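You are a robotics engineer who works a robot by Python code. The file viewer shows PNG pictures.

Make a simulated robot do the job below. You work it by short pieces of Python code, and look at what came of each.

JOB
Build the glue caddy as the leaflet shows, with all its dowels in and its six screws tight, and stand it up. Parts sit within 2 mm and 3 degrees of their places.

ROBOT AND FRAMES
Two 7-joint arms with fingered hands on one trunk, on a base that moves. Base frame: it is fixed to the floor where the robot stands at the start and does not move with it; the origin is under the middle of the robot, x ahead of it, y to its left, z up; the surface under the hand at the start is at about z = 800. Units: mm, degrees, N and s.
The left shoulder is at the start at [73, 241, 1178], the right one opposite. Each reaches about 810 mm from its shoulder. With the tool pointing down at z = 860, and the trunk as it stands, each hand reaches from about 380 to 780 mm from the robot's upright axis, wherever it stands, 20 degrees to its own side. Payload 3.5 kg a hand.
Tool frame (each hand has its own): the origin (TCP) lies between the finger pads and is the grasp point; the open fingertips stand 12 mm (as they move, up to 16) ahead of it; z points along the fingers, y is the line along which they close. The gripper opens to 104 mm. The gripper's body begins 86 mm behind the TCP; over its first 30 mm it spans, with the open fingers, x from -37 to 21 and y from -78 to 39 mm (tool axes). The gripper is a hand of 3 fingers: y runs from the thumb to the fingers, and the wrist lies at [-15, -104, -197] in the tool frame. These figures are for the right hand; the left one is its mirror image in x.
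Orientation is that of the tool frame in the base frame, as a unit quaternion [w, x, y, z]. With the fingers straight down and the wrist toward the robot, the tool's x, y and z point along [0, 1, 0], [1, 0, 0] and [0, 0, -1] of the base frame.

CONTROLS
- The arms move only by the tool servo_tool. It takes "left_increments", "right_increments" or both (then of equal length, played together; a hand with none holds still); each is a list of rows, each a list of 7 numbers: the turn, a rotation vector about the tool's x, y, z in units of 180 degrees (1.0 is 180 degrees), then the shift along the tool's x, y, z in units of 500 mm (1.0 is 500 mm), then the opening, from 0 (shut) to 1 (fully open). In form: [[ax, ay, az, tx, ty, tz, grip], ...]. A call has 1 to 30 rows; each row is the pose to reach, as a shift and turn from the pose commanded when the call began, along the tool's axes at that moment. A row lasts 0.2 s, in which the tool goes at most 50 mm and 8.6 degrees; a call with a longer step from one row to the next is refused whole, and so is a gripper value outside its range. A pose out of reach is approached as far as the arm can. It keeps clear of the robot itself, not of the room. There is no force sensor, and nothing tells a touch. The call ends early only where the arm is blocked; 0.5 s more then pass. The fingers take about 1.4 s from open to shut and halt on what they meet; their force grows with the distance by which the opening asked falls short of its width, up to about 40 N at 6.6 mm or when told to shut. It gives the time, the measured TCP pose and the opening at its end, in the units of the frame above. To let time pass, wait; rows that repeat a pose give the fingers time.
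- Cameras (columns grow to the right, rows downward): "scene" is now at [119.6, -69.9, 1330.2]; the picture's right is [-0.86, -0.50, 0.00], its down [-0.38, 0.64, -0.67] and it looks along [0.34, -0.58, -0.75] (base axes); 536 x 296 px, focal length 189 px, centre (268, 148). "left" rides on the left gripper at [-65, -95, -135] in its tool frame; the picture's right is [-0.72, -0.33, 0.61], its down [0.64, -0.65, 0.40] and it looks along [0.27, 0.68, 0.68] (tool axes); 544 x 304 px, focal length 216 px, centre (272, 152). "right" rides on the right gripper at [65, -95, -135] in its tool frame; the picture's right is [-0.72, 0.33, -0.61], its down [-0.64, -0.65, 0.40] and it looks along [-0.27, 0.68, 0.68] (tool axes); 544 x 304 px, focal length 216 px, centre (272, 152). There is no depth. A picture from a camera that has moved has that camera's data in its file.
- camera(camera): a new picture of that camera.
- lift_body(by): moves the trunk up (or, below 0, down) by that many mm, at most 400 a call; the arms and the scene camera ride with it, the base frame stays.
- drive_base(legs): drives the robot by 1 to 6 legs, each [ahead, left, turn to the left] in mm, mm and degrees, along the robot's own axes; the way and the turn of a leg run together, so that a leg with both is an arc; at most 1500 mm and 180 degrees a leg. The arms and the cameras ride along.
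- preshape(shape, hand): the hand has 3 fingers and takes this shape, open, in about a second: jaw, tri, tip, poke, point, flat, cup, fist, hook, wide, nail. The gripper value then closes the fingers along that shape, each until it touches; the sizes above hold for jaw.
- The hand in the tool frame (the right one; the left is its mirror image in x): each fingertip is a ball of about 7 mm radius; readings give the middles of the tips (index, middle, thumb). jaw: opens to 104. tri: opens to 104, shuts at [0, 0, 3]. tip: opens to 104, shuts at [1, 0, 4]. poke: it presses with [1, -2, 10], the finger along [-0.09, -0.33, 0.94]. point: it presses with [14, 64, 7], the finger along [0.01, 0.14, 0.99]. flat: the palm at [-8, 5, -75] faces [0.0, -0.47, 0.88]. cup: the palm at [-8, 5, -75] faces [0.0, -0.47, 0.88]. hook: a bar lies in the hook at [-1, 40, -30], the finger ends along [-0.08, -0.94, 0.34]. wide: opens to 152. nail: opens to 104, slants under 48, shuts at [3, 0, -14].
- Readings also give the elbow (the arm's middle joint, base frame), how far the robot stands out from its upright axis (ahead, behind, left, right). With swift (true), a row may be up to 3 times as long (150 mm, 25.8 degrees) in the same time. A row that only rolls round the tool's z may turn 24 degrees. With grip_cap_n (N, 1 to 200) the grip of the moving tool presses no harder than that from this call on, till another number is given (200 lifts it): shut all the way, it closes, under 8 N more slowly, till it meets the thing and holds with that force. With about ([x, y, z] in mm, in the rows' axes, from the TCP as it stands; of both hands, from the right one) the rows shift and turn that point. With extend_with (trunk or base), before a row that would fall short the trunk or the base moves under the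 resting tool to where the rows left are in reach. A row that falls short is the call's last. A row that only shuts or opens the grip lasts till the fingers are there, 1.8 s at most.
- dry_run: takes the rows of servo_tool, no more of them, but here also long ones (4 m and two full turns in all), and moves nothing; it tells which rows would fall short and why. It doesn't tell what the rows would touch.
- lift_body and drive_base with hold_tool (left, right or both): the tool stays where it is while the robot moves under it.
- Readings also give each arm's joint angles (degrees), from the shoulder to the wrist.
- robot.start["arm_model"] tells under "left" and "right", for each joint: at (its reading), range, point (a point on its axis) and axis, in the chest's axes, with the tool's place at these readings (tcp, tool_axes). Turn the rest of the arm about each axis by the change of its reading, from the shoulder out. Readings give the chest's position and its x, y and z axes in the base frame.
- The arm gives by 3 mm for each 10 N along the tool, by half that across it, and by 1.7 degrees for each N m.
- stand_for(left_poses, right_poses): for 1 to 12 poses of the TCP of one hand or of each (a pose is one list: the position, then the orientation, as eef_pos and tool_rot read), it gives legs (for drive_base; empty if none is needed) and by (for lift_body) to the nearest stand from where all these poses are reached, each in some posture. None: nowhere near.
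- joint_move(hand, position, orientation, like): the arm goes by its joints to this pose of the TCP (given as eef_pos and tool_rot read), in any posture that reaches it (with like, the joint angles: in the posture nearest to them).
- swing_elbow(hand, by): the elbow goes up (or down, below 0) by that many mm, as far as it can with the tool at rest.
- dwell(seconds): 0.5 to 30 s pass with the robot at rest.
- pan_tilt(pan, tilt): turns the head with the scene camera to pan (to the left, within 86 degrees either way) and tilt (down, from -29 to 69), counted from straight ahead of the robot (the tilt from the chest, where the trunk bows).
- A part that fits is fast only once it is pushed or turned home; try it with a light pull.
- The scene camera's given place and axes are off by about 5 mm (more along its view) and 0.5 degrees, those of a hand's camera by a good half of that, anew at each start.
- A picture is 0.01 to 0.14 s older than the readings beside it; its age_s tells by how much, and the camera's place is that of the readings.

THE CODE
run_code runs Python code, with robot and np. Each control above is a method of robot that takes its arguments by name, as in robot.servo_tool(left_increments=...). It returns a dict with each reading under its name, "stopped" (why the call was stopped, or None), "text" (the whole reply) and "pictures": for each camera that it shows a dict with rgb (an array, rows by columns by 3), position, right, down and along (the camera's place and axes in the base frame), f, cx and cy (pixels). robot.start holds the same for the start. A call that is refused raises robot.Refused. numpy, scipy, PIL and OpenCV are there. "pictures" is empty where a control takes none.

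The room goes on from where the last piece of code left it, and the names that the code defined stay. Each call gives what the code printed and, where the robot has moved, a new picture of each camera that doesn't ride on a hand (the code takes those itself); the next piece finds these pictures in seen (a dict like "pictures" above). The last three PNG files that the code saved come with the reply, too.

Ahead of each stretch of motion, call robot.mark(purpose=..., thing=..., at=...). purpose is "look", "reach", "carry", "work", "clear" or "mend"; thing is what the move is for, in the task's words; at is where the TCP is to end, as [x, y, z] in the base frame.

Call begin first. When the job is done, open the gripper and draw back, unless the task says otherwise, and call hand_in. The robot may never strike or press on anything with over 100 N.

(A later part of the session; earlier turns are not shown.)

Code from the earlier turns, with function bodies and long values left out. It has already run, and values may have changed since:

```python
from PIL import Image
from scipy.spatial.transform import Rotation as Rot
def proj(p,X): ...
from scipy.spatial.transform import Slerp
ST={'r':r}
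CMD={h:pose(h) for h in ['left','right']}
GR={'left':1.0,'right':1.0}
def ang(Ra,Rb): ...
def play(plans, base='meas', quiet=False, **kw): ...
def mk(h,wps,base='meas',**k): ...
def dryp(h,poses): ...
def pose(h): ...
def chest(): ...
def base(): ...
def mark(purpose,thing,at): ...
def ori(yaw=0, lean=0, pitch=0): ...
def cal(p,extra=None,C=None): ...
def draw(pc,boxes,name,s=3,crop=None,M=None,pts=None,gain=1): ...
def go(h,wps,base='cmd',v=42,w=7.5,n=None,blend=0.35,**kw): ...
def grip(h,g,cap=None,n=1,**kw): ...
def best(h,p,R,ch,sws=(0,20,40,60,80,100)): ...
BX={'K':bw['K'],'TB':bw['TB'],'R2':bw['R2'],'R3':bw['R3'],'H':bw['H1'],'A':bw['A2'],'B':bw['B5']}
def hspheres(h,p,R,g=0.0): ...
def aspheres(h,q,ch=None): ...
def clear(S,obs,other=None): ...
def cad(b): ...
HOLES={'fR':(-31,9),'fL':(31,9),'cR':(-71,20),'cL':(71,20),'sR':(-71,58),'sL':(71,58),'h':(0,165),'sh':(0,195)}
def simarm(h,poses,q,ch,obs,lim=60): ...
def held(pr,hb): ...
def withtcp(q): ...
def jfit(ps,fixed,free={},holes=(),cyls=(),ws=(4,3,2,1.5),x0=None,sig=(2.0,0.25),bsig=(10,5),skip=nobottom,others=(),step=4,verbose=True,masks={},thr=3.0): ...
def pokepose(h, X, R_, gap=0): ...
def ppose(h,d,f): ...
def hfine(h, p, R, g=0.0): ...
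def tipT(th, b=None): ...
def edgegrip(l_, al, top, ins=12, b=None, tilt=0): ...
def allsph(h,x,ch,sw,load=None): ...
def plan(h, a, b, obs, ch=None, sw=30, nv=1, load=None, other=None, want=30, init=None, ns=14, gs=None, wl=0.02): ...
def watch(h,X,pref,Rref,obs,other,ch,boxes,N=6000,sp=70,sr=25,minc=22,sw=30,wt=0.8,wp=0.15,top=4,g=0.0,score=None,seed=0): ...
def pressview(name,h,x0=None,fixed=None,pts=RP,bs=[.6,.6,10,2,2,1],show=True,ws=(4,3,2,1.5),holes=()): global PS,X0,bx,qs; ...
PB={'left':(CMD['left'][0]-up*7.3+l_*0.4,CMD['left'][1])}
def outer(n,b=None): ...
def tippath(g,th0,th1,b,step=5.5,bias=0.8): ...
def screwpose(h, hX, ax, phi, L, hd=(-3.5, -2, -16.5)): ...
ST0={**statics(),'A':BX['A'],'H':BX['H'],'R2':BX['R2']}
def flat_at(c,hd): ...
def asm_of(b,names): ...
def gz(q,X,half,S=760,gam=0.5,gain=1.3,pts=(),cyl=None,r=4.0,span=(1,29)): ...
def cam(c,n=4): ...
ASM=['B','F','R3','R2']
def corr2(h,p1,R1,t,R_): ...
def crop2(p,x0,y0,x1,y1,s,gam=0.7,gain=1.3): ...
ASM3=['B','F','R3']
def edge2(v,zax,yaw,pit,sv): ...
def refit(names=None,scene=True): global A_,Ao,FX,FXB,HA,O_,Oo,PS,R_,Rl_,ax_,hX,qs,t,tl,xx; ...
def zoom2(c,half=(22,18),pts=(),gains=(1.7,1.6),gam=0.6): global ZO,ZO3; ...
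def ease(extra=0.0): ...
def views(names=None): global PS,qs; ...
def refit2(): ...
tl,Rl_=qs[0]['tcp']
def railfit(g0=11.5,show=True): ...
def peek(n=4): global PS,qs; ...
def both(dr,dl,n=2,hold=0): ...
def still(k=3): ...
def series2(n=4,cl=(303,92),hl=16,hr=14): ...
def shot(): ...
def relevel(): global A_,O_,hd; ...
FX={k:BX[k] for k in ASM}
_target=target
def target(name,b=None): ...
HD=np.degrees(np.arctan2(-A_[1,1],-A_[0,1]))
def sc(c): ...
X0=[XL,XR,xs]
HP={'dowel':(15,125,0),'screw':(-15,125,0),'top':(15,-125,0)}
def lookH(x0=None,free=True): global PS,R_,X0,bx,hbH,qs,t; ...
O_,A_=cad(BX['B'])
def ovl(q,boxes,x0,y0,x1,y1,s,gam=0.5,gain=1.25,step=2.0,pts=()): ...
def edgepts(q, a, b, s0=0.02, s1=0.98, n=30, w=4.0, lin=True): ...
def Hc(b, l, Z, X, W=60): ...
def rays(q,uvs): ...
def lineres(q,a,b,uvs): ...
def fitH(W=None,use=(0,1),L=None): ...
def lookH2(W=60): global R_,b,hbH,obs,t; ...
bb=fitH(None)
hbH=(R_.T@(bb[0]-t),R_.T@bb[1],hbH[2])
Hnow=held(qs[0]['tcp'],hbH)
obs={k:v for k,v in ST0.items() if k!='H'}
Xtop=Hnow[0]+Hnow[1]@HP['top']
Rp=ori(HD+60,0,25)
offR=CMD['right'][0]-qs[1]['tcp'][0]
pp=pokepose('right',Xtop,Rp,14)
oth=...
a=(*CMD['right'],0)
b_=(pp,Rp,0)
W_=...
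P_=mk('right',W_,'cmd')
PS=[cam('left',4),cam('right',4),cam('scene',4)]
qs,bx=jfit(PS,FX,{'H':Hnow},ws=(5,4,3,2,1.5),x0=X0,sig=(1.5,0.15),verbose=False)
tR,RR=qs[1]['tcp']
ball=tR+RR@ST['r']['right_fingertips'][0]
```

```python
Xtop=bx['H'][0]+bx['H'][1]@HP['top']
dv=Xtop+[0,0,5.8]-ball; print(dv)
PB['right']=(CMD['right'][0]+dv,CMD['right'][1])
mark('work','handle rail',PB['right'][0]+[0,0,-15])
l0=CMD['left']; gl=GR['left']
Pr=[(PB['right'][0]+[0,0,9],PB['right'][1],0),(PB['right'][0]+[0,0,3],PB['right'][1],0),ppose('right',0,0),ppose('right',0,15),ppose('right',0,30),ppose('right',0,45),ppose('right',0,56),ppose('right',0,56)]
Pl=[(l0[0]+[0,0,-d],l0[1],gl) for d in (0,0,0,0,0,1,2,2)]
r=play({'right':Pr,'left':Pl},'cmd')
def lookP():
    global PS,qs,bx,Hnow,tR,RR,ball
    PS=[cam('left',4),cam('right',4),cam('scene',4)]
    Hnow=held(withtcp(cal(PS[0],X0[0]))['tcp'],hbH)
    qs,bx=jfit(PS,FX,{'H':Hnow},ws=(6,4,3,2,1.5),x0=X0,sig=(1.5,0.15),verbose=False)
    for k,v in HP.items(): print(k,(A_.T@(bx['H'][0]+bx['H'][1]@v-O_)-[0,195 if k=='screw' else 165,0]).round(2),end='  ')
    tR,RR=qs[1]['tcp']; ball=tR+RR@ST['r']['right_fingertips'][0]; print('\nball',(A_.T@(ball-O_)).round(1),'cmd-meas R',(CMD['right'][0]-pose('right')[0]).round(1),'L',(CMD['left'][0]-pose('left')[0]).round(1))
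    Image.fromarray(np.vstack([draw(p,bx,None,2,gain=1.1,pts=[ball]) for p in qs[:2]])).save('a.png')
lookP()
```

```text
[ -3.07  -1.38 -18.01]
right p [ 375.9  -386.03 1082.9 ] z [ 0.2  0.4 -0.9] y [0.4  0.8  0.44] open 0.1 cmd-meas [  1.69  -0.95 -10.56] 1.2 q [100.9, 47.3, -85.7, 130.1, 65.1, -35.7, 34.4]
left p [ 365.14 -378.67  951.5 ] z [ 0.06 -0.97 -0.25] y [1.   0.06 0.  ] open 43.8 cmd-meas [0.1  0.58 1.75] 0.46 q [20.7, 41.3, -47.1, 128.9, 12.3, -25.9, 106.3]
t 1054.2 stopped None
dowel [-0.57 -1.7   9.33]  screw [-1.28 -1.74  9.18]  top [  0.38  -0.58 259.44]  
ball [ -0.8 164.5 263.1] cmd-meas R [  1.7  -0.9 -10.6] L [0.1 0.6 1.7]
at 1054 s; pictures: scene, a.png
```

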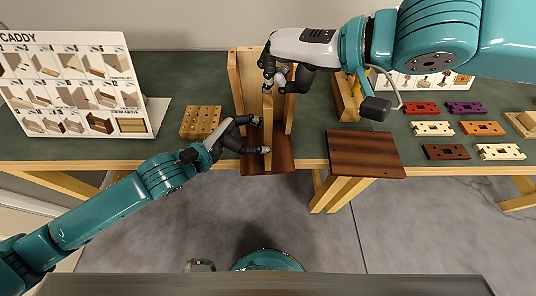

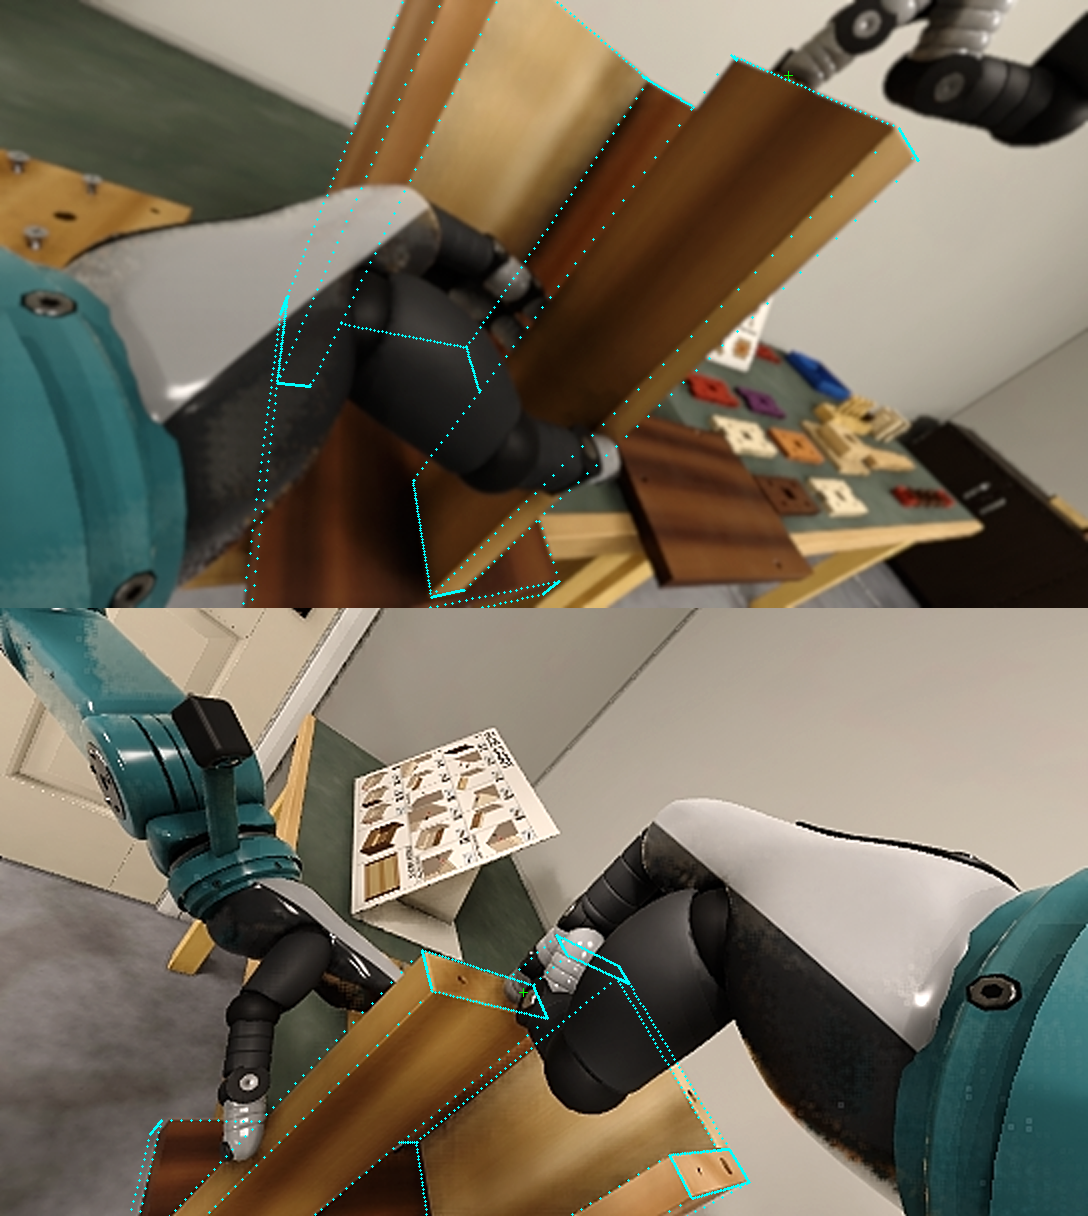

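```python
Pr=[ppose('right',d,56) for d in (3,6,9,12,14.5,14.5,14.5)]
Pl=[(l0[0]+[0,0,-d],l0[1],gl) for d in (6,8.5,11,13,14.5,14.5,14.5)]
r=play({'right':Pr,'left':Pl},'cmd')
lookP()
```

```text
right p [ 376.01 -386.31 1075.7 ] z [ 0.2   0.4  -0.89] y [0.4  0.8  0.45] open 0.1 cmd-meas [  1.58  -0.67 -17.86] 1.76 q [98.9, 47.9, -85.8, 130.6, 62.5, -34.7, 34.8]
left p [ 366.28 -378.01  943.5 ] z [ 0.06 -0.97 -0.25] y [1.   0.06 0.01] open 43.8 cmd-meas [-1.04 -0.09 -2.75] 0.36 q [19.7, 40.8, -47.1, 127.3, 11.5, -23.8, 105.7]
t 1056.0 stopped None
dowel [-0.95 -2.09  1.41]  screw [-1.73 -2.13  1.27]  top [  1.03  -0.97 251.52]  
ball [  0.8 165.1 253.7] cmd-meas R [  1.6  -0.7 -17.9] L [-1.  -0.1 -2.8]
at 1056 s; pictures: scene, a.png
```

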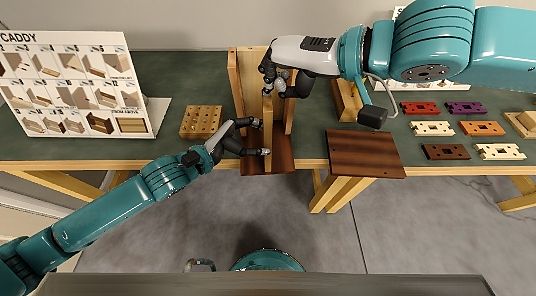

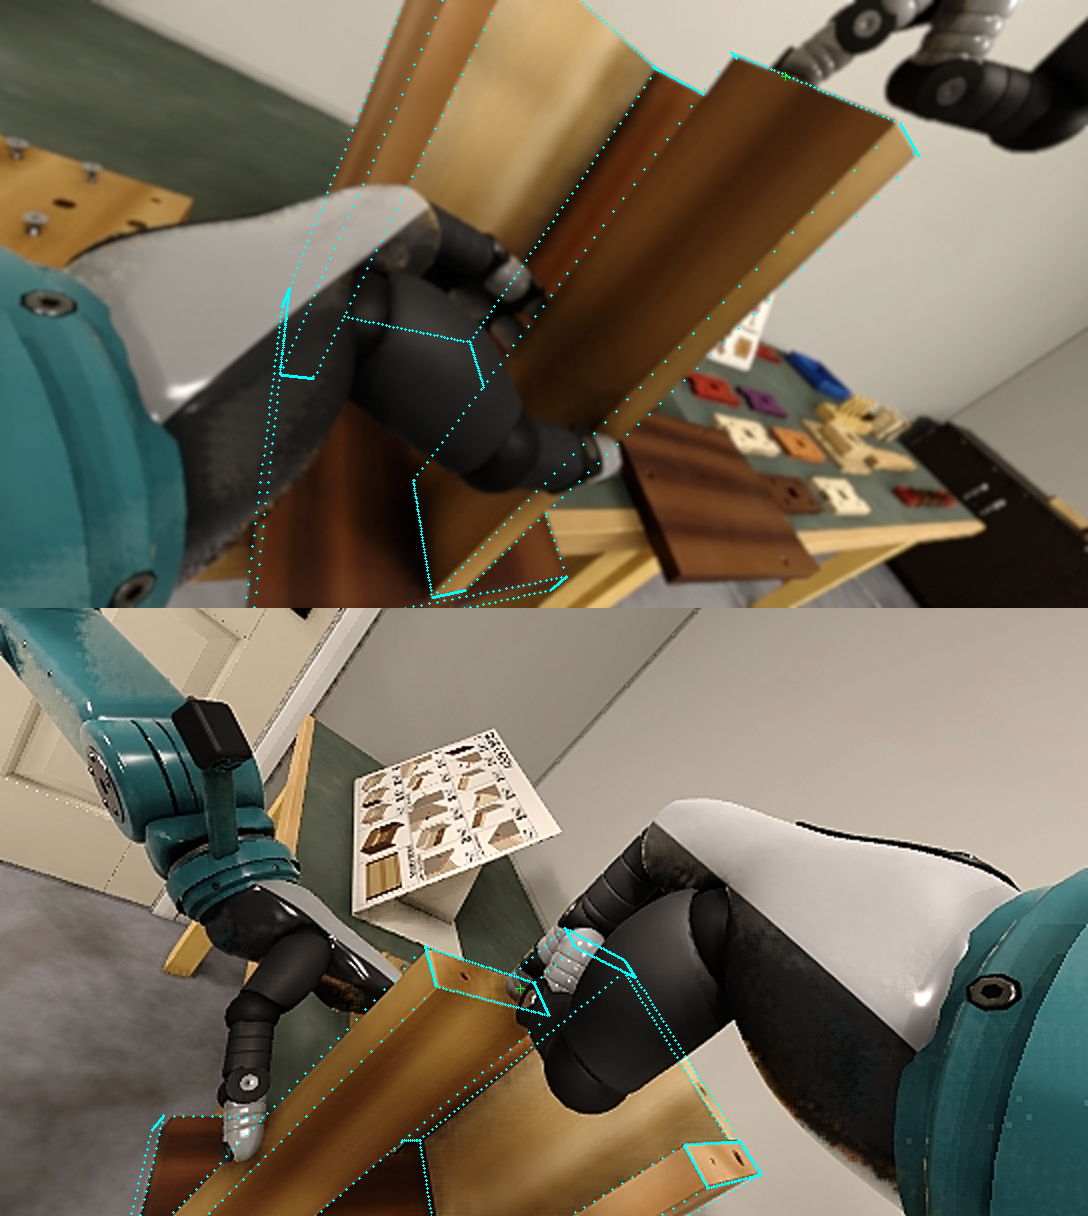

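```python
Pr=[ppose('right',14.5,f) for f in (64,72,72,72)]
Pl=[(l0[0]+[0,0,-d],l0[1],gl) for d in (14.5,14.5,14.5,14.5)]
r=play({'right':Pr,'left':Pl},'cmd')
lookP()
```

```text
right p [ 375.62 -388.29 1074.2 ] z [ 0.2   0.41 -0.89] y [0.39 0.8  0.46] open 0.1 cmd-meas [  1.73   0.82 -21.08] 2.28 q [98.4, 48.1, -85.8, 130.6, 61.8, -34.3, 34.8]
left p [ 365.66 -378.9   941.3 ] z [ 0.06 -0.97 -0.25] y [1.   0.06 0.01] open 43.8 cmd-meas [-0.42  0.8  -0.55] 0.28 q [19.7, 40.8, -47.2, 127.2, 11.5, -23.8, 105.7]
t 1057.1 stopped None
dowel [-0.9  -1.7   0.29]  screw [-1.81 -1.74  0.21]  top [  0.76  -1.08 250.4 ]  
ball [  1.4 164.3 253.8] cmd-meas R [  1.7   0.8 -21.1] L [-0.4  0.8 -0.6]
at 1057 s; pictures: scene, a.png
```

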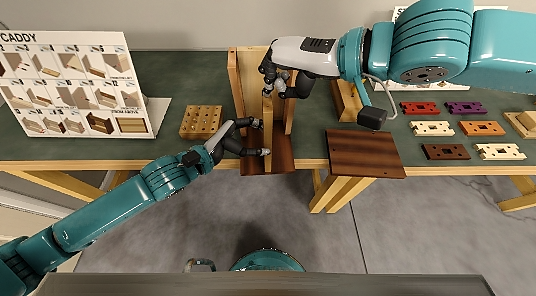

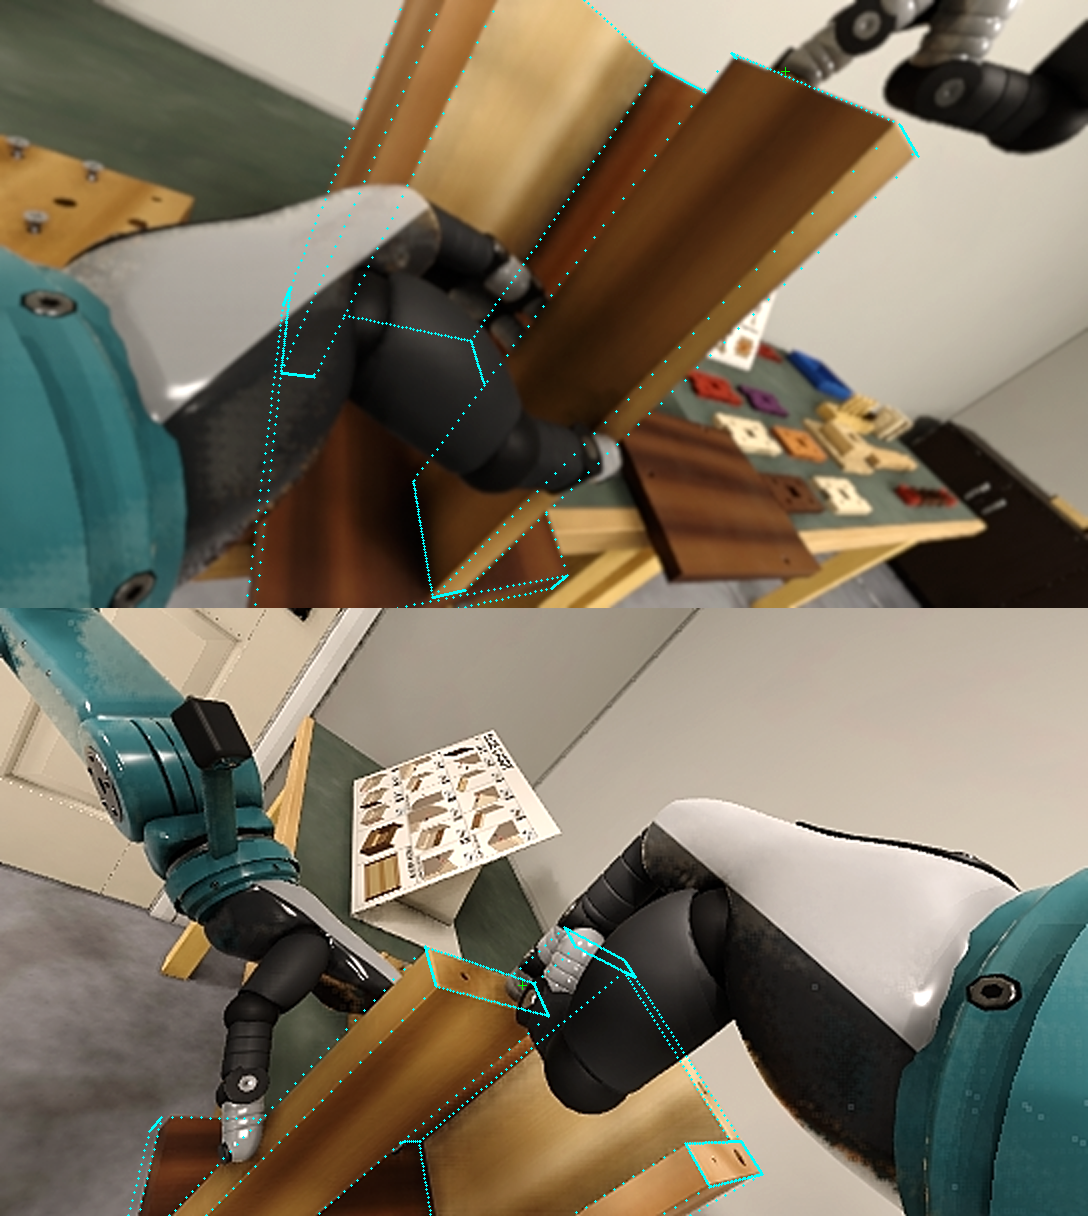

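```python
mark('clear','handle rail',PB['right'][0]+[0,0,10])
Pr=[ppose('right',14.5,f) for f in (45,15)]+[ppose('right',12,0),ppose('right',2,0),ppose('right',-8,0)]
r=play({'right':Pr},'cmd')
lookP()
Image.fromarray(ovl(qs[1],bx,195,150,390,304,6,gam=0.7,gain=1.1,step=1)).save('b.png')
Image.fromarray(ovl(qs[2],bx,215,35,315,185,7,gam=1,gain=1,step=1)).save('c.png')
```

```text
right p [ 378.8  -386.28 1097.5 ] z [ 0.19  0.38 -0.91] y [0.41 0.81 0.42] open 0.1 cmd-meas [-0.32  1.05  0.36] 0.25 q [103.6, 46.6, -85.3, 128.7, 69.8, -37.2, 32.8]
t 1058.6 stopped None
dowel [-1.48 -1.04  0.42]  screw [-2.21 -1.08  0.43]  top [  0.52  -1.16 250.53]  
ball [  0.4 162.9 277.5] cmd-meas R [-0.3  1.1  0.4] L [-0.9  0.9 -0.3]
at 1059 s; pictures: scene, a.png, b.png, c.png
```

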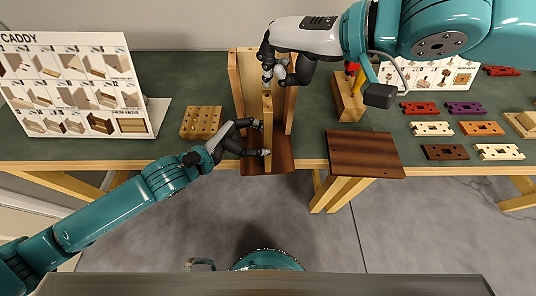

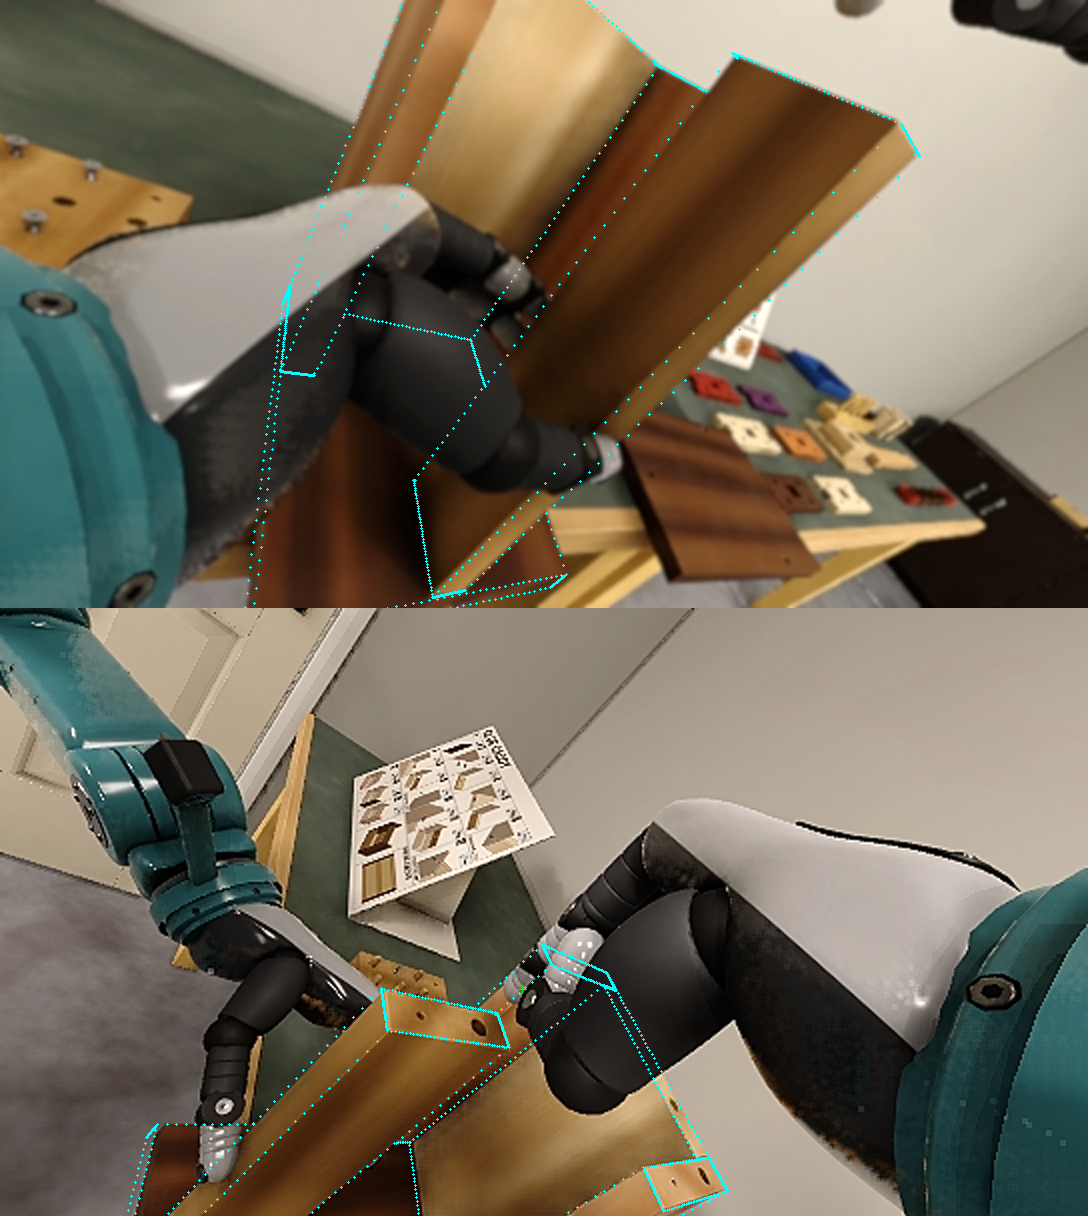

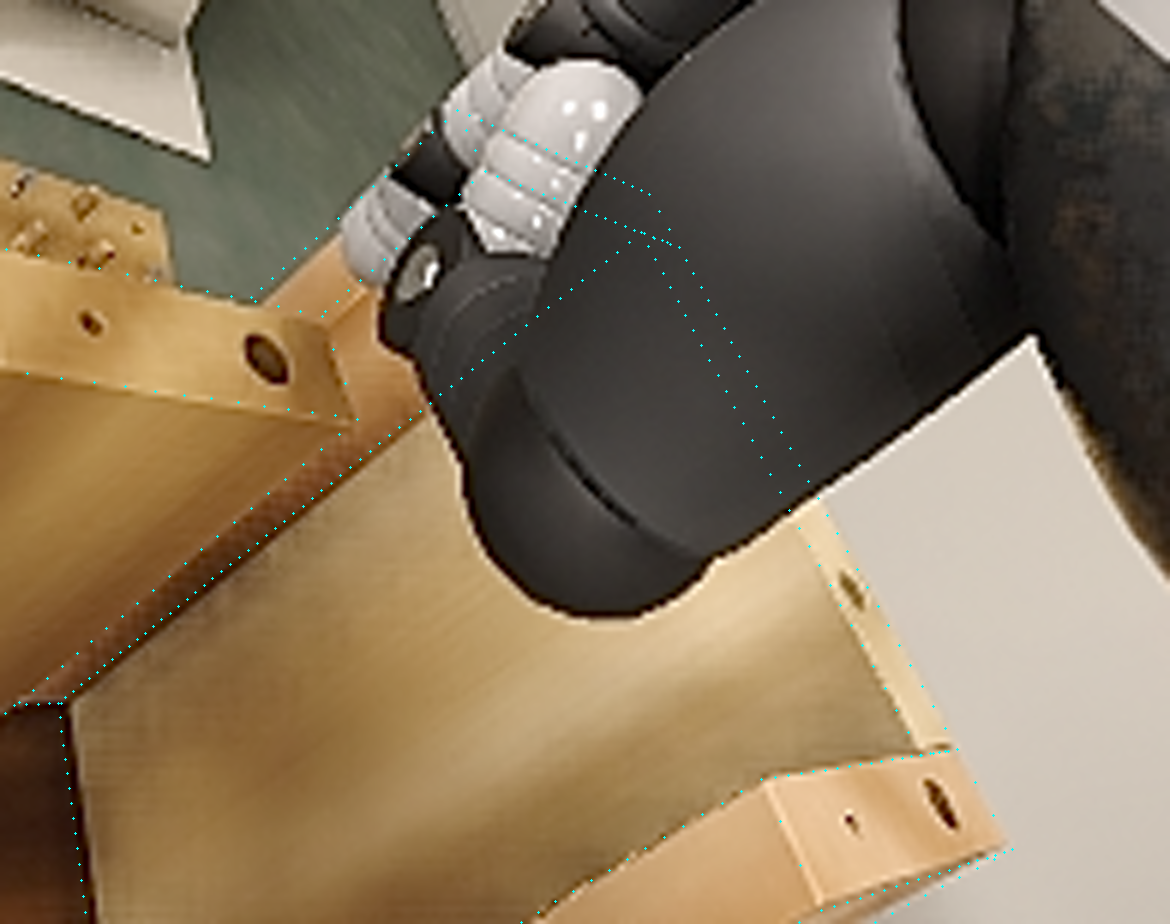

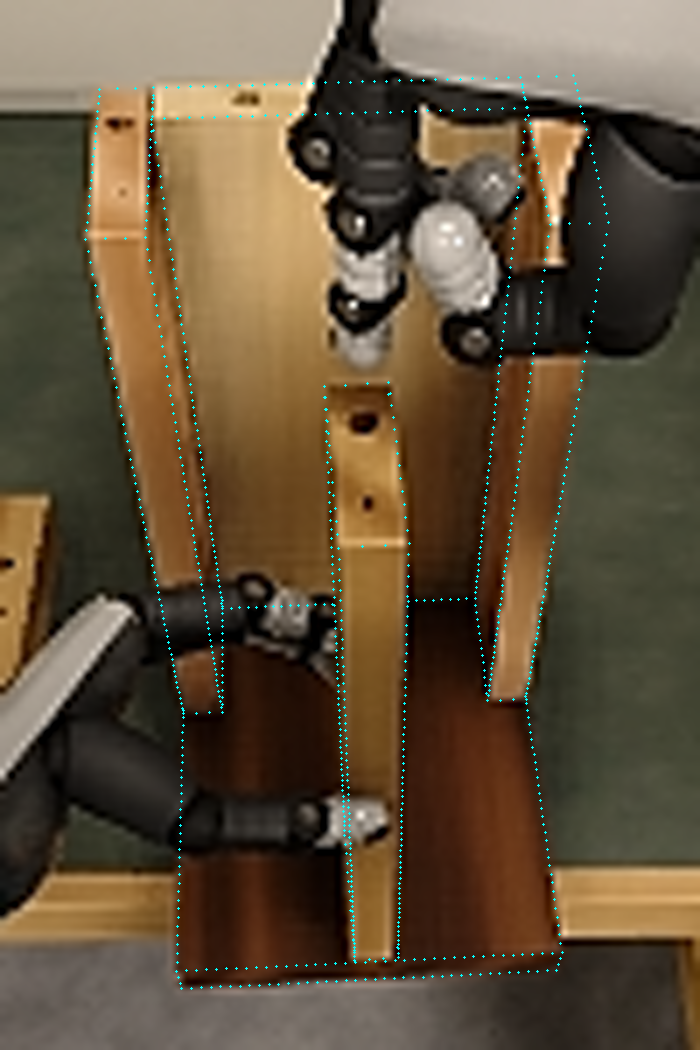

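```python
def blob(q,X,rad,pw=1.0):
    uv=proj(q,X); im=(q['rgbf']/255.)**2.2@[.4,.4,.2]
    for it in range(4):
        yy,xx_=np.mgrid[:im.shape[0],:im.shape[1]]; d=np.hypot(xx_-uv[0],yy-uv[1]); m=d<rad; ring=(d>=rad)&(d<rad+1.5)
        bg=np.median(im[ring]); w=np.clip(bg*0.85-im,0,None)*m
        if w.sum()<=0: return None
        uv=np.array([(w*xx_).sum(),(w*yy).sum()])/w.sum()
    return uv
def onplane(q,uv,P0,n):
    d=rays(q,[uv])[0]; return q['position']+d*((P0-q['position'])@n)/(d@n)
for k,rads in((1,{'h':7,'sh':4,'cR':6,'sR':3,'fR':4}),(2,{'h':3.3,'sh':2,'cL':2.8,'sL':1.8,'fL':2.6})):
    o={}
    for n,rad in rads.items():
        X=O_+A_@[*HOLES[n],250]; uv=blob(qs[k],X,rad)
        if uv is None: continue
        o[n]=A_.T@(onplane(qs[k],uv,X,A_[:,2])-O_); print(k,n,(o[n][:2]-HOLES[n]).round(2),end=' | ')
    print('\nyaw H',np.degrees(np.arctan2(*(o['sh']-o['h'])[:2])).round(2))
```

```text
1 h [ 0.3  -4.61] | 1 sh [-0.05 -1.76] | 1 cR [0.51 0.53] | 1 sR [ 0.67 -0.25] | 1 fR [-0.34  1.12] | 
yaw H -0.62
2 h [-0.77 -3.6 ] | 2 sh [-0.22 -1.38] | 2 cL [1.47 0.53] | 2 sL [-1.09 -0.83] | 2 fL [ 0.69 -0.93] | 
yaw H 0.99
at 1059 s; pictures: none, as the robot has not moved
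```

```python
pts=[O_+A_@[*HOLES[n],250] for n in('h','sh')]+[O_+A_@[l,Z,250] for l in(-9,9) for Z in(150,210)]
im1,_=gz(qs[1],O_+A_@[0,180,250],40,S=800,gam=0.8,gain=1.1,pts=pts)
im2,_=gz(qs[2],O_+A_@[0,180,250],18,S=800,gam=0.9,gain=1.0,pts=pts)
Image.fromarray(np.hstack([im1,im2])).save('a.png')
```

```text
at 1059 s; pictures: a.png
```

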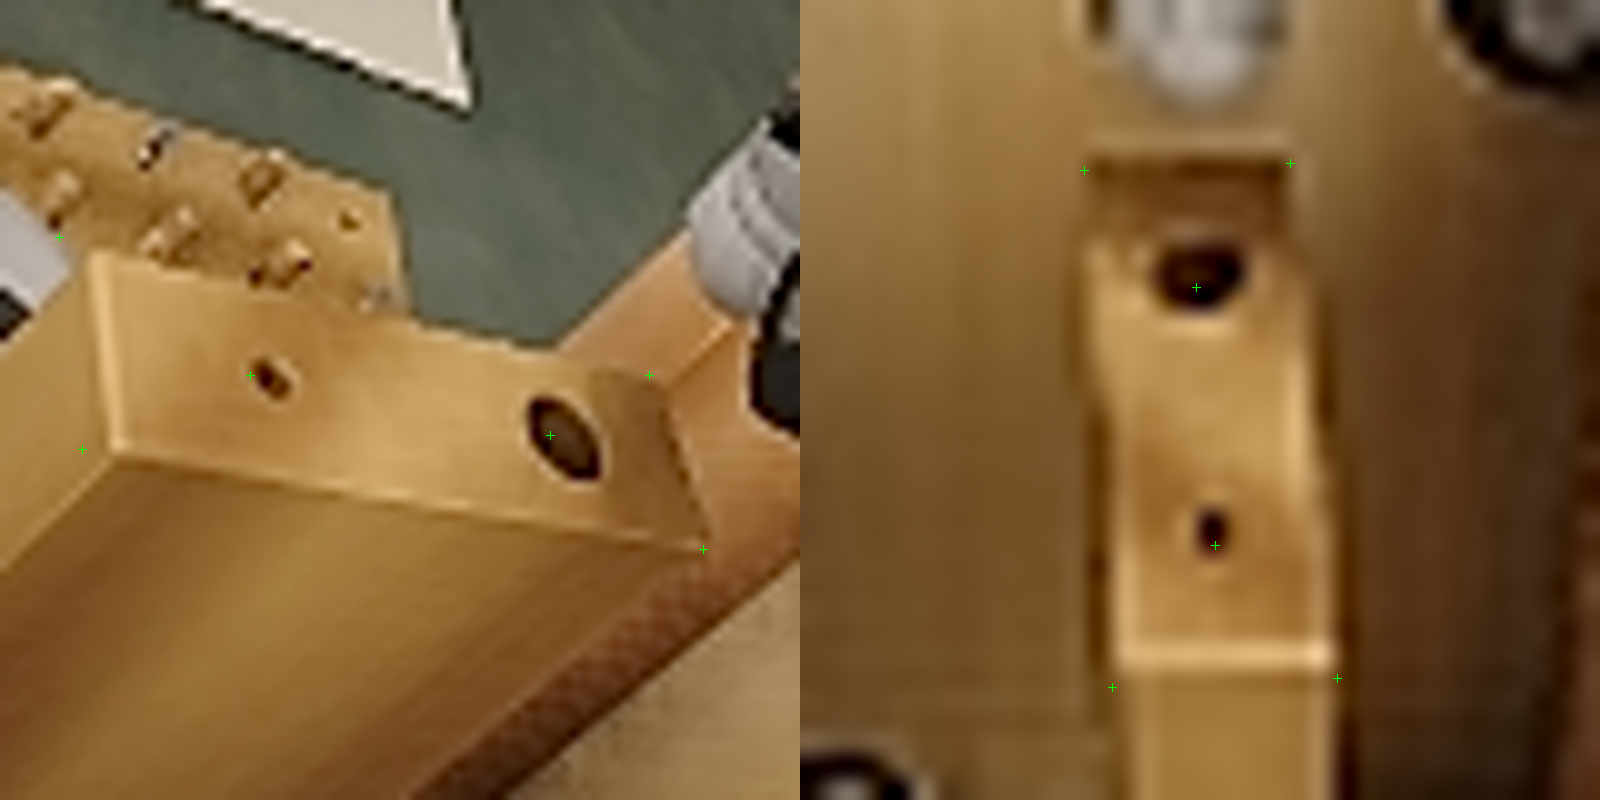

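```python
def zpt(q,X,half,S,pix):
    _,(x0,y0,s)=gz(q,X,half,S=S); return np.array([(pix[0]+.5)/s-.5+x0,(pix[1]+.5)/s-.5+y0])
Xc=O_+A_@[0,180,250]
for k,half,pp_ in((1,40,[(564,438),(273,381),(112,452),(708,547)]),(2,18,[(399,275),(412,531)])):
    o=[A_.T@(onplane(qs[k],zpt(qs[k],Xc,half,800,p),Xc,A_[:,2])-O_) for p in pp_]; print(k,np.round(o,2).tolist(),'yaw',np.degrees(np.arctan2(*(o[1]-o[0])[:2])).round(2))
    if k==1: print('edge yaw',np.degrees(np.arctan2(*(o[2]-o[3])[:2])).round(2))
# long top edges, sub-pixel
for k in(1,2):
  for l in(-9,9):
    e=edgepts(qs[k],O_+A_@[l,152,250.3],O_+A_@[l,205,250.3],0.05,0.95,12,w=2.5); P=np.array([A_.T@(onplane(qs[k],x[1],Xc,A_[:,2])-O_) for x in e]); print(k,l,P[:,0].round(2))
```

```text
1 [[-0.06, 163.37, 250.0], [-0.15, 192.97, 250.0], [-8.87, 207.71, 250.0], [-8.71, 149.31, 250.0]] yaw -0.17
edge yaw -0.16
2 [[-0.34, 163.54, 250.0], [0.13, 193.44, 250.0]] yaw 0.89
1 -9 [-9.43 -9.25 -9.06 -9.1  -9.12 -9.05 -9.19 -9.15 -9.03 -8.96 -8.9  -8.86]
1 9 [ 8.73 12.32  8.92  8.85  8.7   8.66  8.55 12.13 12.42  8.75  8.76  8.67]
2 -9 [-8.6  -4.21 -4.08 -9.44 -9.28 -9.08 -8.88 -8.74 -8.8  -9.44 -9.53 -9.23]
2 9 [8.91 3.56 3.62 9.13 8.89 8.2  7.93 8.06 8.27 8.5  8.61 8.78]
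at 1059 s; pictures: none, as the robot has not moved
```

```python
def target(name,b=None):
    if name!='H': return _target(name,b)
    O_,A_=cad(b or BX['B']); l_,Z_,X_=A_.T; return O_+A_@[0,180,125],np.array([-Z_,-X_,l_]).T,(58.5,250,18)
BX['H']=target('H')
if 'H' not in ASM: ASM.append('H')
ST0.pop('H',None)
print(ASM,ASM3)
```

```text
['B', 'F', 'R3', 'R2', 'H'] ['B', 'F', 'R3']
at 1059 s; pictures: none, as the robot has not moved
```

```python
Bflat=BX['B']; BU=(*tipT(90,Bflat)(Bflat[0],Bflat[1]),Bflat[2]); AU=asm_of(BU,ASM)
hU,axU=outer('sh',BU); print(hU,axU)
obsU=dict(ST0); obsU.update(AU)
for th in(0,30,60): obsU.update({k+str(th):(*tipT(th,Bflat)(BX[k][0],BX[k][1]),BX[k][2]) for k in ASM})
ps,Rs=screwpose('left',hU,axU,38,42); print(ps,best('left',ps,Rs,chest())[:3])
othS=hfine('left',ps,Rs,0.05)
Xs=np.array([hU-axU*1,hU-axU*20,hU-axU*36])
Wc=watch('right',Xs,np.array([520,-520,1050.]),ori(25,0,25),obsU,np.vstack([othS,allsph('left',(ps,Rs,0.05),chest(),30)[0][-6:]]),chest(),list(AU.values()),top=6,score=lambda c:abs((c['position']-hU)@axU+40)*0.5)
for p_,R_ in Wc[:3]: print(best('right',p_,R_,chest())[:3])
```

```text
[ 543.87 -373.44  996.29] [1.   0.06 0.  ]
[ 518.62 -378.66  997.71] [(29, 40, array([ 45.,  16., -55., 115.,  -0., -66., -81.])), (29, 60, array([ 60.,  23., -71., 115.,   2., -65., -62.])), (29, 80, array([ 78.,  26., -90., 115.,   3., -65., -42.]))]
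196 tcp [ 562. -497.  959.] z [-0.3   0.04 -0.95] y [ 0.95  0.04 -0.3 ] cam [ 511. -440. 1120.] dist 141 turn 48
197 tcp [ 558. -491.  948.] z [-0.27  0.17 -0.95] y [ 0.96  0.01 -0.27] cam [ 506. -450. 1113.] dist 140 turn 48
197 tcp [ 574. -500.  958.] z [-0.23  0.   -0.97] y [ 0.95  0.21 -0.23] cam [ 502. -456. 1115.] dist 145 turn 40
197 tcp [ 550. -497.  955.] z [-0.31  0.11 -0.94] y [ 0.95 -0.05 -0.32] cam [ 508. -441. 1118.] dist 140 turn 52
198 tcp [ 552. -499.  954.] z [-0.24  0.13 -0.96] y [ 0.97 -0.08 -0.25] cam [ 500. -444. 1115.] dist 139 turn 49
198 tcp [ 551. -507.  955.] z [-0.29  0.   -0.96] y [ 0.96  0.04 -0.29] cam [ 497. -446. 1113.] dist 140 turn 47
[(44, 100, array([ 103.,   21., -101.,   69.,   85.,  -68.,   49.])), (36, 80, array([ 92.,  21., -80.,  69.,  69., -79.,  47.])), (25, 60, array([ 81.,  17., -59.,  69.,  54., -90.,  41.]))]
[(46, 100, array([ 102.,   25., -101.,   75.,   85.,  -62.,   56.])), (41, 80, array([ 89.,  25., -80.,  75.,  70., -74.,  53.])), (30, 60, array([ 78.,  21., -59.,  75.,  56., -85.,  47.]))]
[(46, 100, array([ 103.,   23., -101.,   70.,   85.,  -62.,   38.])), (41, 80, array([ 91.,  23., -80.,  70.,  70., -74.,  36.])), (31, 60, array([ 80.,  19., -59.,  70.,  55., -84.,  30.]))]
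at 1059 s; pictures: none, as the robot has not moved
```

```python
Wc=watch('right',Xs,np.array([560,-540,1000.]),ori(10,0,5),obsU,np.vstack([othS,allsph('left',(ps,Rs,0.05),chest(),30)[0][-6:]]),chest(),list(AU.values()),top=3,minc=42,sw=70,score=lambda c:abs((c['position']-hU)@axU+45)*0.6)
pw,Rw=Wc[0]; print(best('right',pw,Rw,chest())[:3])
obs=dict(ST0); obs.update({k:BX[k] for k in ASM})
a=(*CMD['right'],0); b_=(pw,Rw,0)
othL=allsph('left',(*pose('left'),0.45),chest(),30)[0]
WR=plan('right',a,b_,obs,other=othL,want=30,sw=80,init=[(np.array([440,-490,1125.]),Slerp([0,1],Rot.from_matrix([a[1],Rw]))(0.4).as_matrix(),0)],ns=16)
PR=mk('right',WR,'cmd'); simarm('right',PR,np.array(ST['r']['right_joint angles']),chest(),obs); dryp('right',PR)
pe,Re=edgegrip(48,-55,'fingers',17); print(pe,best('left',pe,Re,chest())[:3],{k:round(v) for k,v in clear(hfine('left',pe,Re,0.45),obs).items() if v<60})
for th in(0,30,60,90):
    p_,R_=tipT(th,Bflat)(pe,Re); print(th,p_.round(0),best('left',p_,R_,chest())[:2],round(allsph('left',(p_,R_,0),chest(),30)[1]))
```

```text
191 tcp [ 549. -517.  974.] z [-0.35  0.01 -0.94] y [ 0.93  0.06 -0.35] cam [ 505. -458. 1136.] dist 164 turn 26
191 tcp [ 560. -512.  978.] z [-0.28  0.05 -0.96] y [ 0.96  0.03 -0.28] cam [ 507. -457. 1138.] dist 165 turn 23
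192 tcp [ 549. -518.  981.] z [-0.29  0.02 -0.96] y [ 0.96 -0.02 -0.29] cam [ 499. -453. 1139.] dist 165 turn 25
[(43, 100, array([ 105.,   24., -101.,   71.,   88.,  -72.,   45.])), (31, 80, array([ 93.,  24., -79.,  71.,  73., -84.,  43.])), (21, 60, array([ 82.,  20., -58.,  71.,  57., -94.,  38.]))]
via [([441.0, -505.0, 1128.0], 0)] viol 0.0
 n 11 err 0.0 jm 16 [104.  24. -99.  71.  87. -73.  45.] sw 98 elbow [ 308. -721. 1210.] {'F': (53, 10), 'R3': (44, 9), 'H': (39, 0)}
every row is in reach
right fingertips at the last pose, as now bent (base frame): [[320.0, -680.0, 972.0], [328.0, -696.0, 1020.0], [332.0, -681.0, 1014.0]]
[ 349.14 -336.71  809.52] [(39, 40, array([ 12.,  18., -44.,  62.,   4.,  76.,  15.])), (37, 60, array([ 20.,  24., -65.,  62.,  24.,  78.,   4.])), (33, 20, array([  6.,  10., -25.,  62., -15.,  77.,  26.]))] {'table': 14, 'B': 13, 'H': 24}
0 [ 349. -337.  810.] [(39, 40, array([ 12.,  18., -44.,  62.,   4.,  76.,  15.])), (37, 60, array([ 20.,  24., -65.,  62.,  24.,  78.,   4.]))] 526
30 [ 379. -335.  905.] [(34, 20, array([ -6.,  18., -21., 110., -27.,  23.,  66.])), (34, 40, array([  2.,  32., -37., 110.,  25.,  23.,  21.]))] 382
60 [ 453. -331.  973.] [(22, 0, array([  8.,  -0.,  -5., 122.,  45., -49.,   8.])), (22, 20, array([ 11.,  17., -16., 122.,  39., -36.,  28.]))] 331
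90 [ 550. -325.  994.] [(45, 40, array([ 48.,  26., -32.,  99.,  52., -55.,  59.])), (45, 60, array([ 59.,  37., -52.,  99.,  57., -42.,  72.]))] 422
at 1059 s; pictures: scene
```

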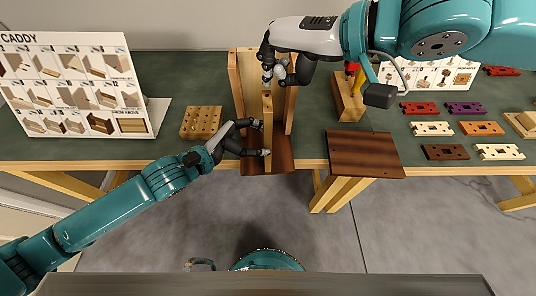

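```python
pe,Re=edgegrip(40,-55,'fingers',17)
pl,Rl0=CMD['left']; offL=np.array([-1.3,-0.7,-1.0])
s1=(pl-Rl0[:,2]*38+[-3,0,-4],Rl0,0.66)
pre=(pe+A_[:,1]*46+A_[:,0]*8,Re,0.45)
WL=plan('left',s1,pre,obs,want=28,sw=30,init=[(np.array([300,-315,915.]),Slerp([0,1],Rot.from_matrix([Rl0,Re]))(0.45).as_matrix(),0.55)],ns=16)
GR_=GR['left']; GR['left']=0.66
PL=mk('left',[s1]+WL,'cmd'); GR['left']=GR_
simarm('left',PL,np.array(ST['r']['left_joint angles']),chest(),obs); dryp('left',PL)
print([round(min(clear(hfine('left',*x),{k:obs[k] for k in ASM+['table']}).values())) for x in PL])
```

```text
via [([265.0, -304.0, 883.0], 2)] viol 0.3
 n 15 err 0.0 jm 14 [ -4.   5. -15.  69. -27.  79.  30.] sw 6 elbow [ -14. -121.  885.] {'B': (36, 14), 'H': (26, 0)}
every row is in reach
left fingertips at the last pose, as now bent (base frame): [[152.0, -432.0, 840.0], [169.0, -427.0, 841.0], [158.0, -429.0, 773.0]]
[9, 26, 34, 42, 49, 58, 66, 69, 65, 57, 49, 41, 33, 25, 21]
at 1059 s; pictures: scene
```

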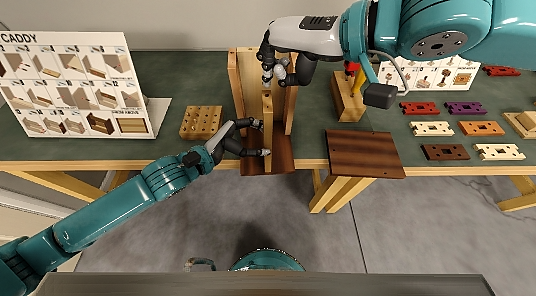

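```python
mark('clear','handle rail',s1[0])
grip('left',0.66)
mark('reach','first end panel',pe)
r=play({'left':PL,'right':PR},'cmd'); print('short' in r['text'] or 'reach' in r['text'])
SN='sh'
refit(names=ASM)
O_,A_=cad(BX['B']); print(BX['B'][0],np.degrees(np.arctan2(-A_[1,1],-A_[0,1])),A_[2].round(3),'cmd-true L',CMD['left'][0]-tl)
Image.fromarray(np.vstack([draw(p,{k:BX[k] for k in ASM},None,2,gain=1.2) for p in qs[:2]])).save('a.png')
```

```text
left p [ 365.07 -377.95  940.1 ] z [ 0.06 -0.97 -0.25] y [1.   0.06 0.01] open 68.7 cmd-meas [ 0.17 -0.15  0.65] 0.2 q [19.2, 40.7, -47.3, 126.5, 11.2, -22.9, 105.4]
t 1060.8 stopped None
tips [[-5.7, 41.8, 3.4], [11.4, 40.5, 3.7], [-0.3, -43.6, 3.6]]
left p [ 302.68 -339.09  808.3 ] z [ 0.62 -0.78  0.01] y [-0.01  0.    1.  ] open 46.3 cmd-meas [ 0.54 -0.31  1.04] 0.4 q [-2.7, 9.6, -22.3, 69.2, -19.1, 77.4, 25.5]
right p [ 547.59 -515.95  972.7 ] z [-0.36  0.01 -0.93] y [ 0.93  0.06 -0.36] open 0.1 cmd-meas [ 1.09 -0.55  0.82] 0.4 q [104.2, 23.7, -98.4, 70.6, 87.0, -73.4, 45.3]
t 1064.2 stopped None
False
assembly moved [ 0.01 -0.03 -0.15 -0.04  0.06  0.04]
[ 439.8  -379.52  809.72] 3.392844031081975 [-0. -0.  1.] cmd-true L [-0.72 -0.79 -1.38]
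at 1064 s; pictures: scene, a.png
```

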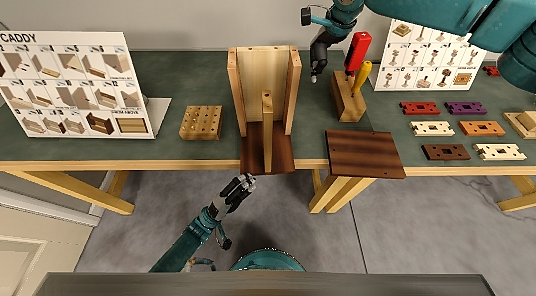

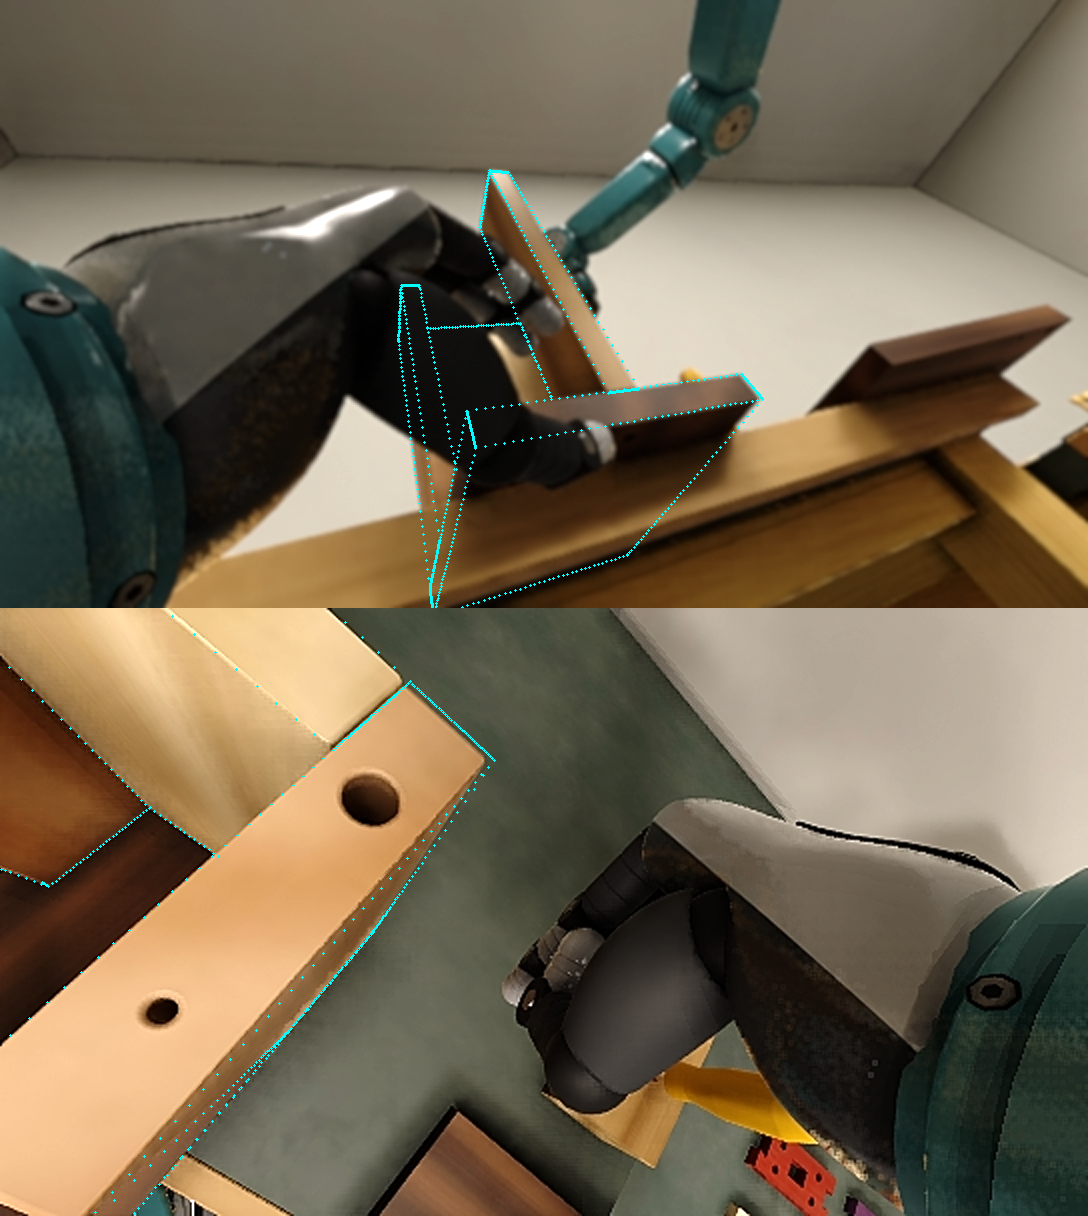

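```python
Bflat=flat_at(BX['B'][0],np.degrees(np.arctan2(-A_[1,1],-A_[0,1]))); print(ang(Bflat[1],BX['B'][1]))
pe,Re=edgegrip(40,-55,'fingers',17,b=BX['B'])
pc,Rc=corr2('left',pe+[0,0,-0.3],Re,tl,Rl_)
r=go('left',[(pc,Rc,0.42)],n=3)
grip('left',0.0,cap=35)
PT=tippath(CMD['left'],0,90,Bflat); dryp('left',PT)
simarm('left',PT,np.array(ST['r']['left_joint angles']),chest(),ST0)
p_=cam('left',3); Image.fromarray(crop2(p_,0,0,544,304,2,0.7,1.2)).save('a.png')
```

```text
0.17305412393403266
left p [ 349.96 -345.75  806.2 ] z [ 0.62 -0.78 -0.01] y [ 0.   -0.01  1.  ] open 43.2 cmd-meas [-1.08  0.17  1.56] 0.2 q [5.2, 7.9, -22.7, 62.1, -19.2, 76.4, 27.0]
t 1065.2 stopped None
left p [ 349.82 -346.77  807.8 ] z [ 0.62 -0.79 -0.01] y [-0.   -0.01  1.  ] open 15.2 cmd-meas [-0.95  1.19 -0.04] 0.21 q [5.2, 7.8, -22.7, 62.2, -19.2, 76.3, 27.0]
t 1067.2 stopped None
tips [[-4.2, 14.3, 3.3], [11.6, 14.9, 2.6], [-0.4, -12.6, 1.5]]
every row is in reach
left fingertips at the last pose, as now bent (base frame): [[401.0, -521.0, 994.0], [404.0, -512.0, 983.0], [378.0, -509.0, 992.0]]
 n 18 err 0.0 jm 22 [ 54.  32. -44.  98.  55. -47.  67.] sw 51 elbow [ 229.    0. 1013.] {'table': (21, 0)}
at 1067 s; pictures: scene, a.png
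```

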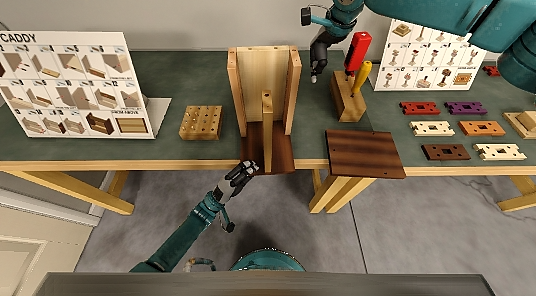

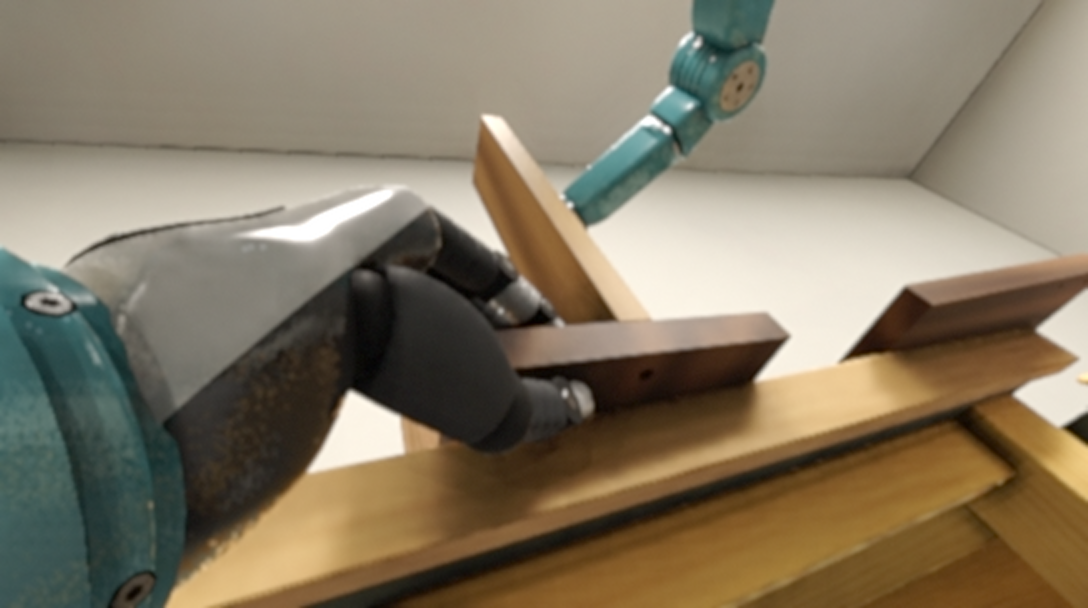

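```python
mark('work','caddy',PT[-1][0])
r=play({'left':PT},'cmd'); print('short' in r['text'])
BU=(*tipT(90,Bflat)(Bflat[0],Bflat[1]),Bflat[2]); BX.update(asm_of(BU,ASM))
refit(names=ASM)
O_,A_=cad(BX['B']); print(BX['B'][0],np.degrees(np.arctan2(A_[1,2],A_[0,2])),A_[2].round(3),'cmd-true L',CMD['left'][0]-tl)
Image.fromarray(np.vstack([draw(p,{k:BX[k] for k in ASM},None,2,gain=1.2) for p in qs[:2]])).save('a.png')
```

```text
left p [ 547.77 -332.5   994.  ] z [ 0.04 -0.82 -0.57] y [ 1.    0.05 -0.  ] open 11.4 cmd-meas [ 2.08 -1.17 -0.04] 0.32 q [54.6, 32.9, -44.5, 98.7, 54.7, -47.3, 68.0]
t 1071.3 stopped None
False
assembly moved [-1.27  1.63 -0.25 -0.    0.09  1.77]
[ 552.33 -371.15  904.95] 5.165223453023477 [ 0.  1. -0.] cmd-true L [ 0.54 -1.88  1.42]
at 1071 s; pictures: scene, a.png
```

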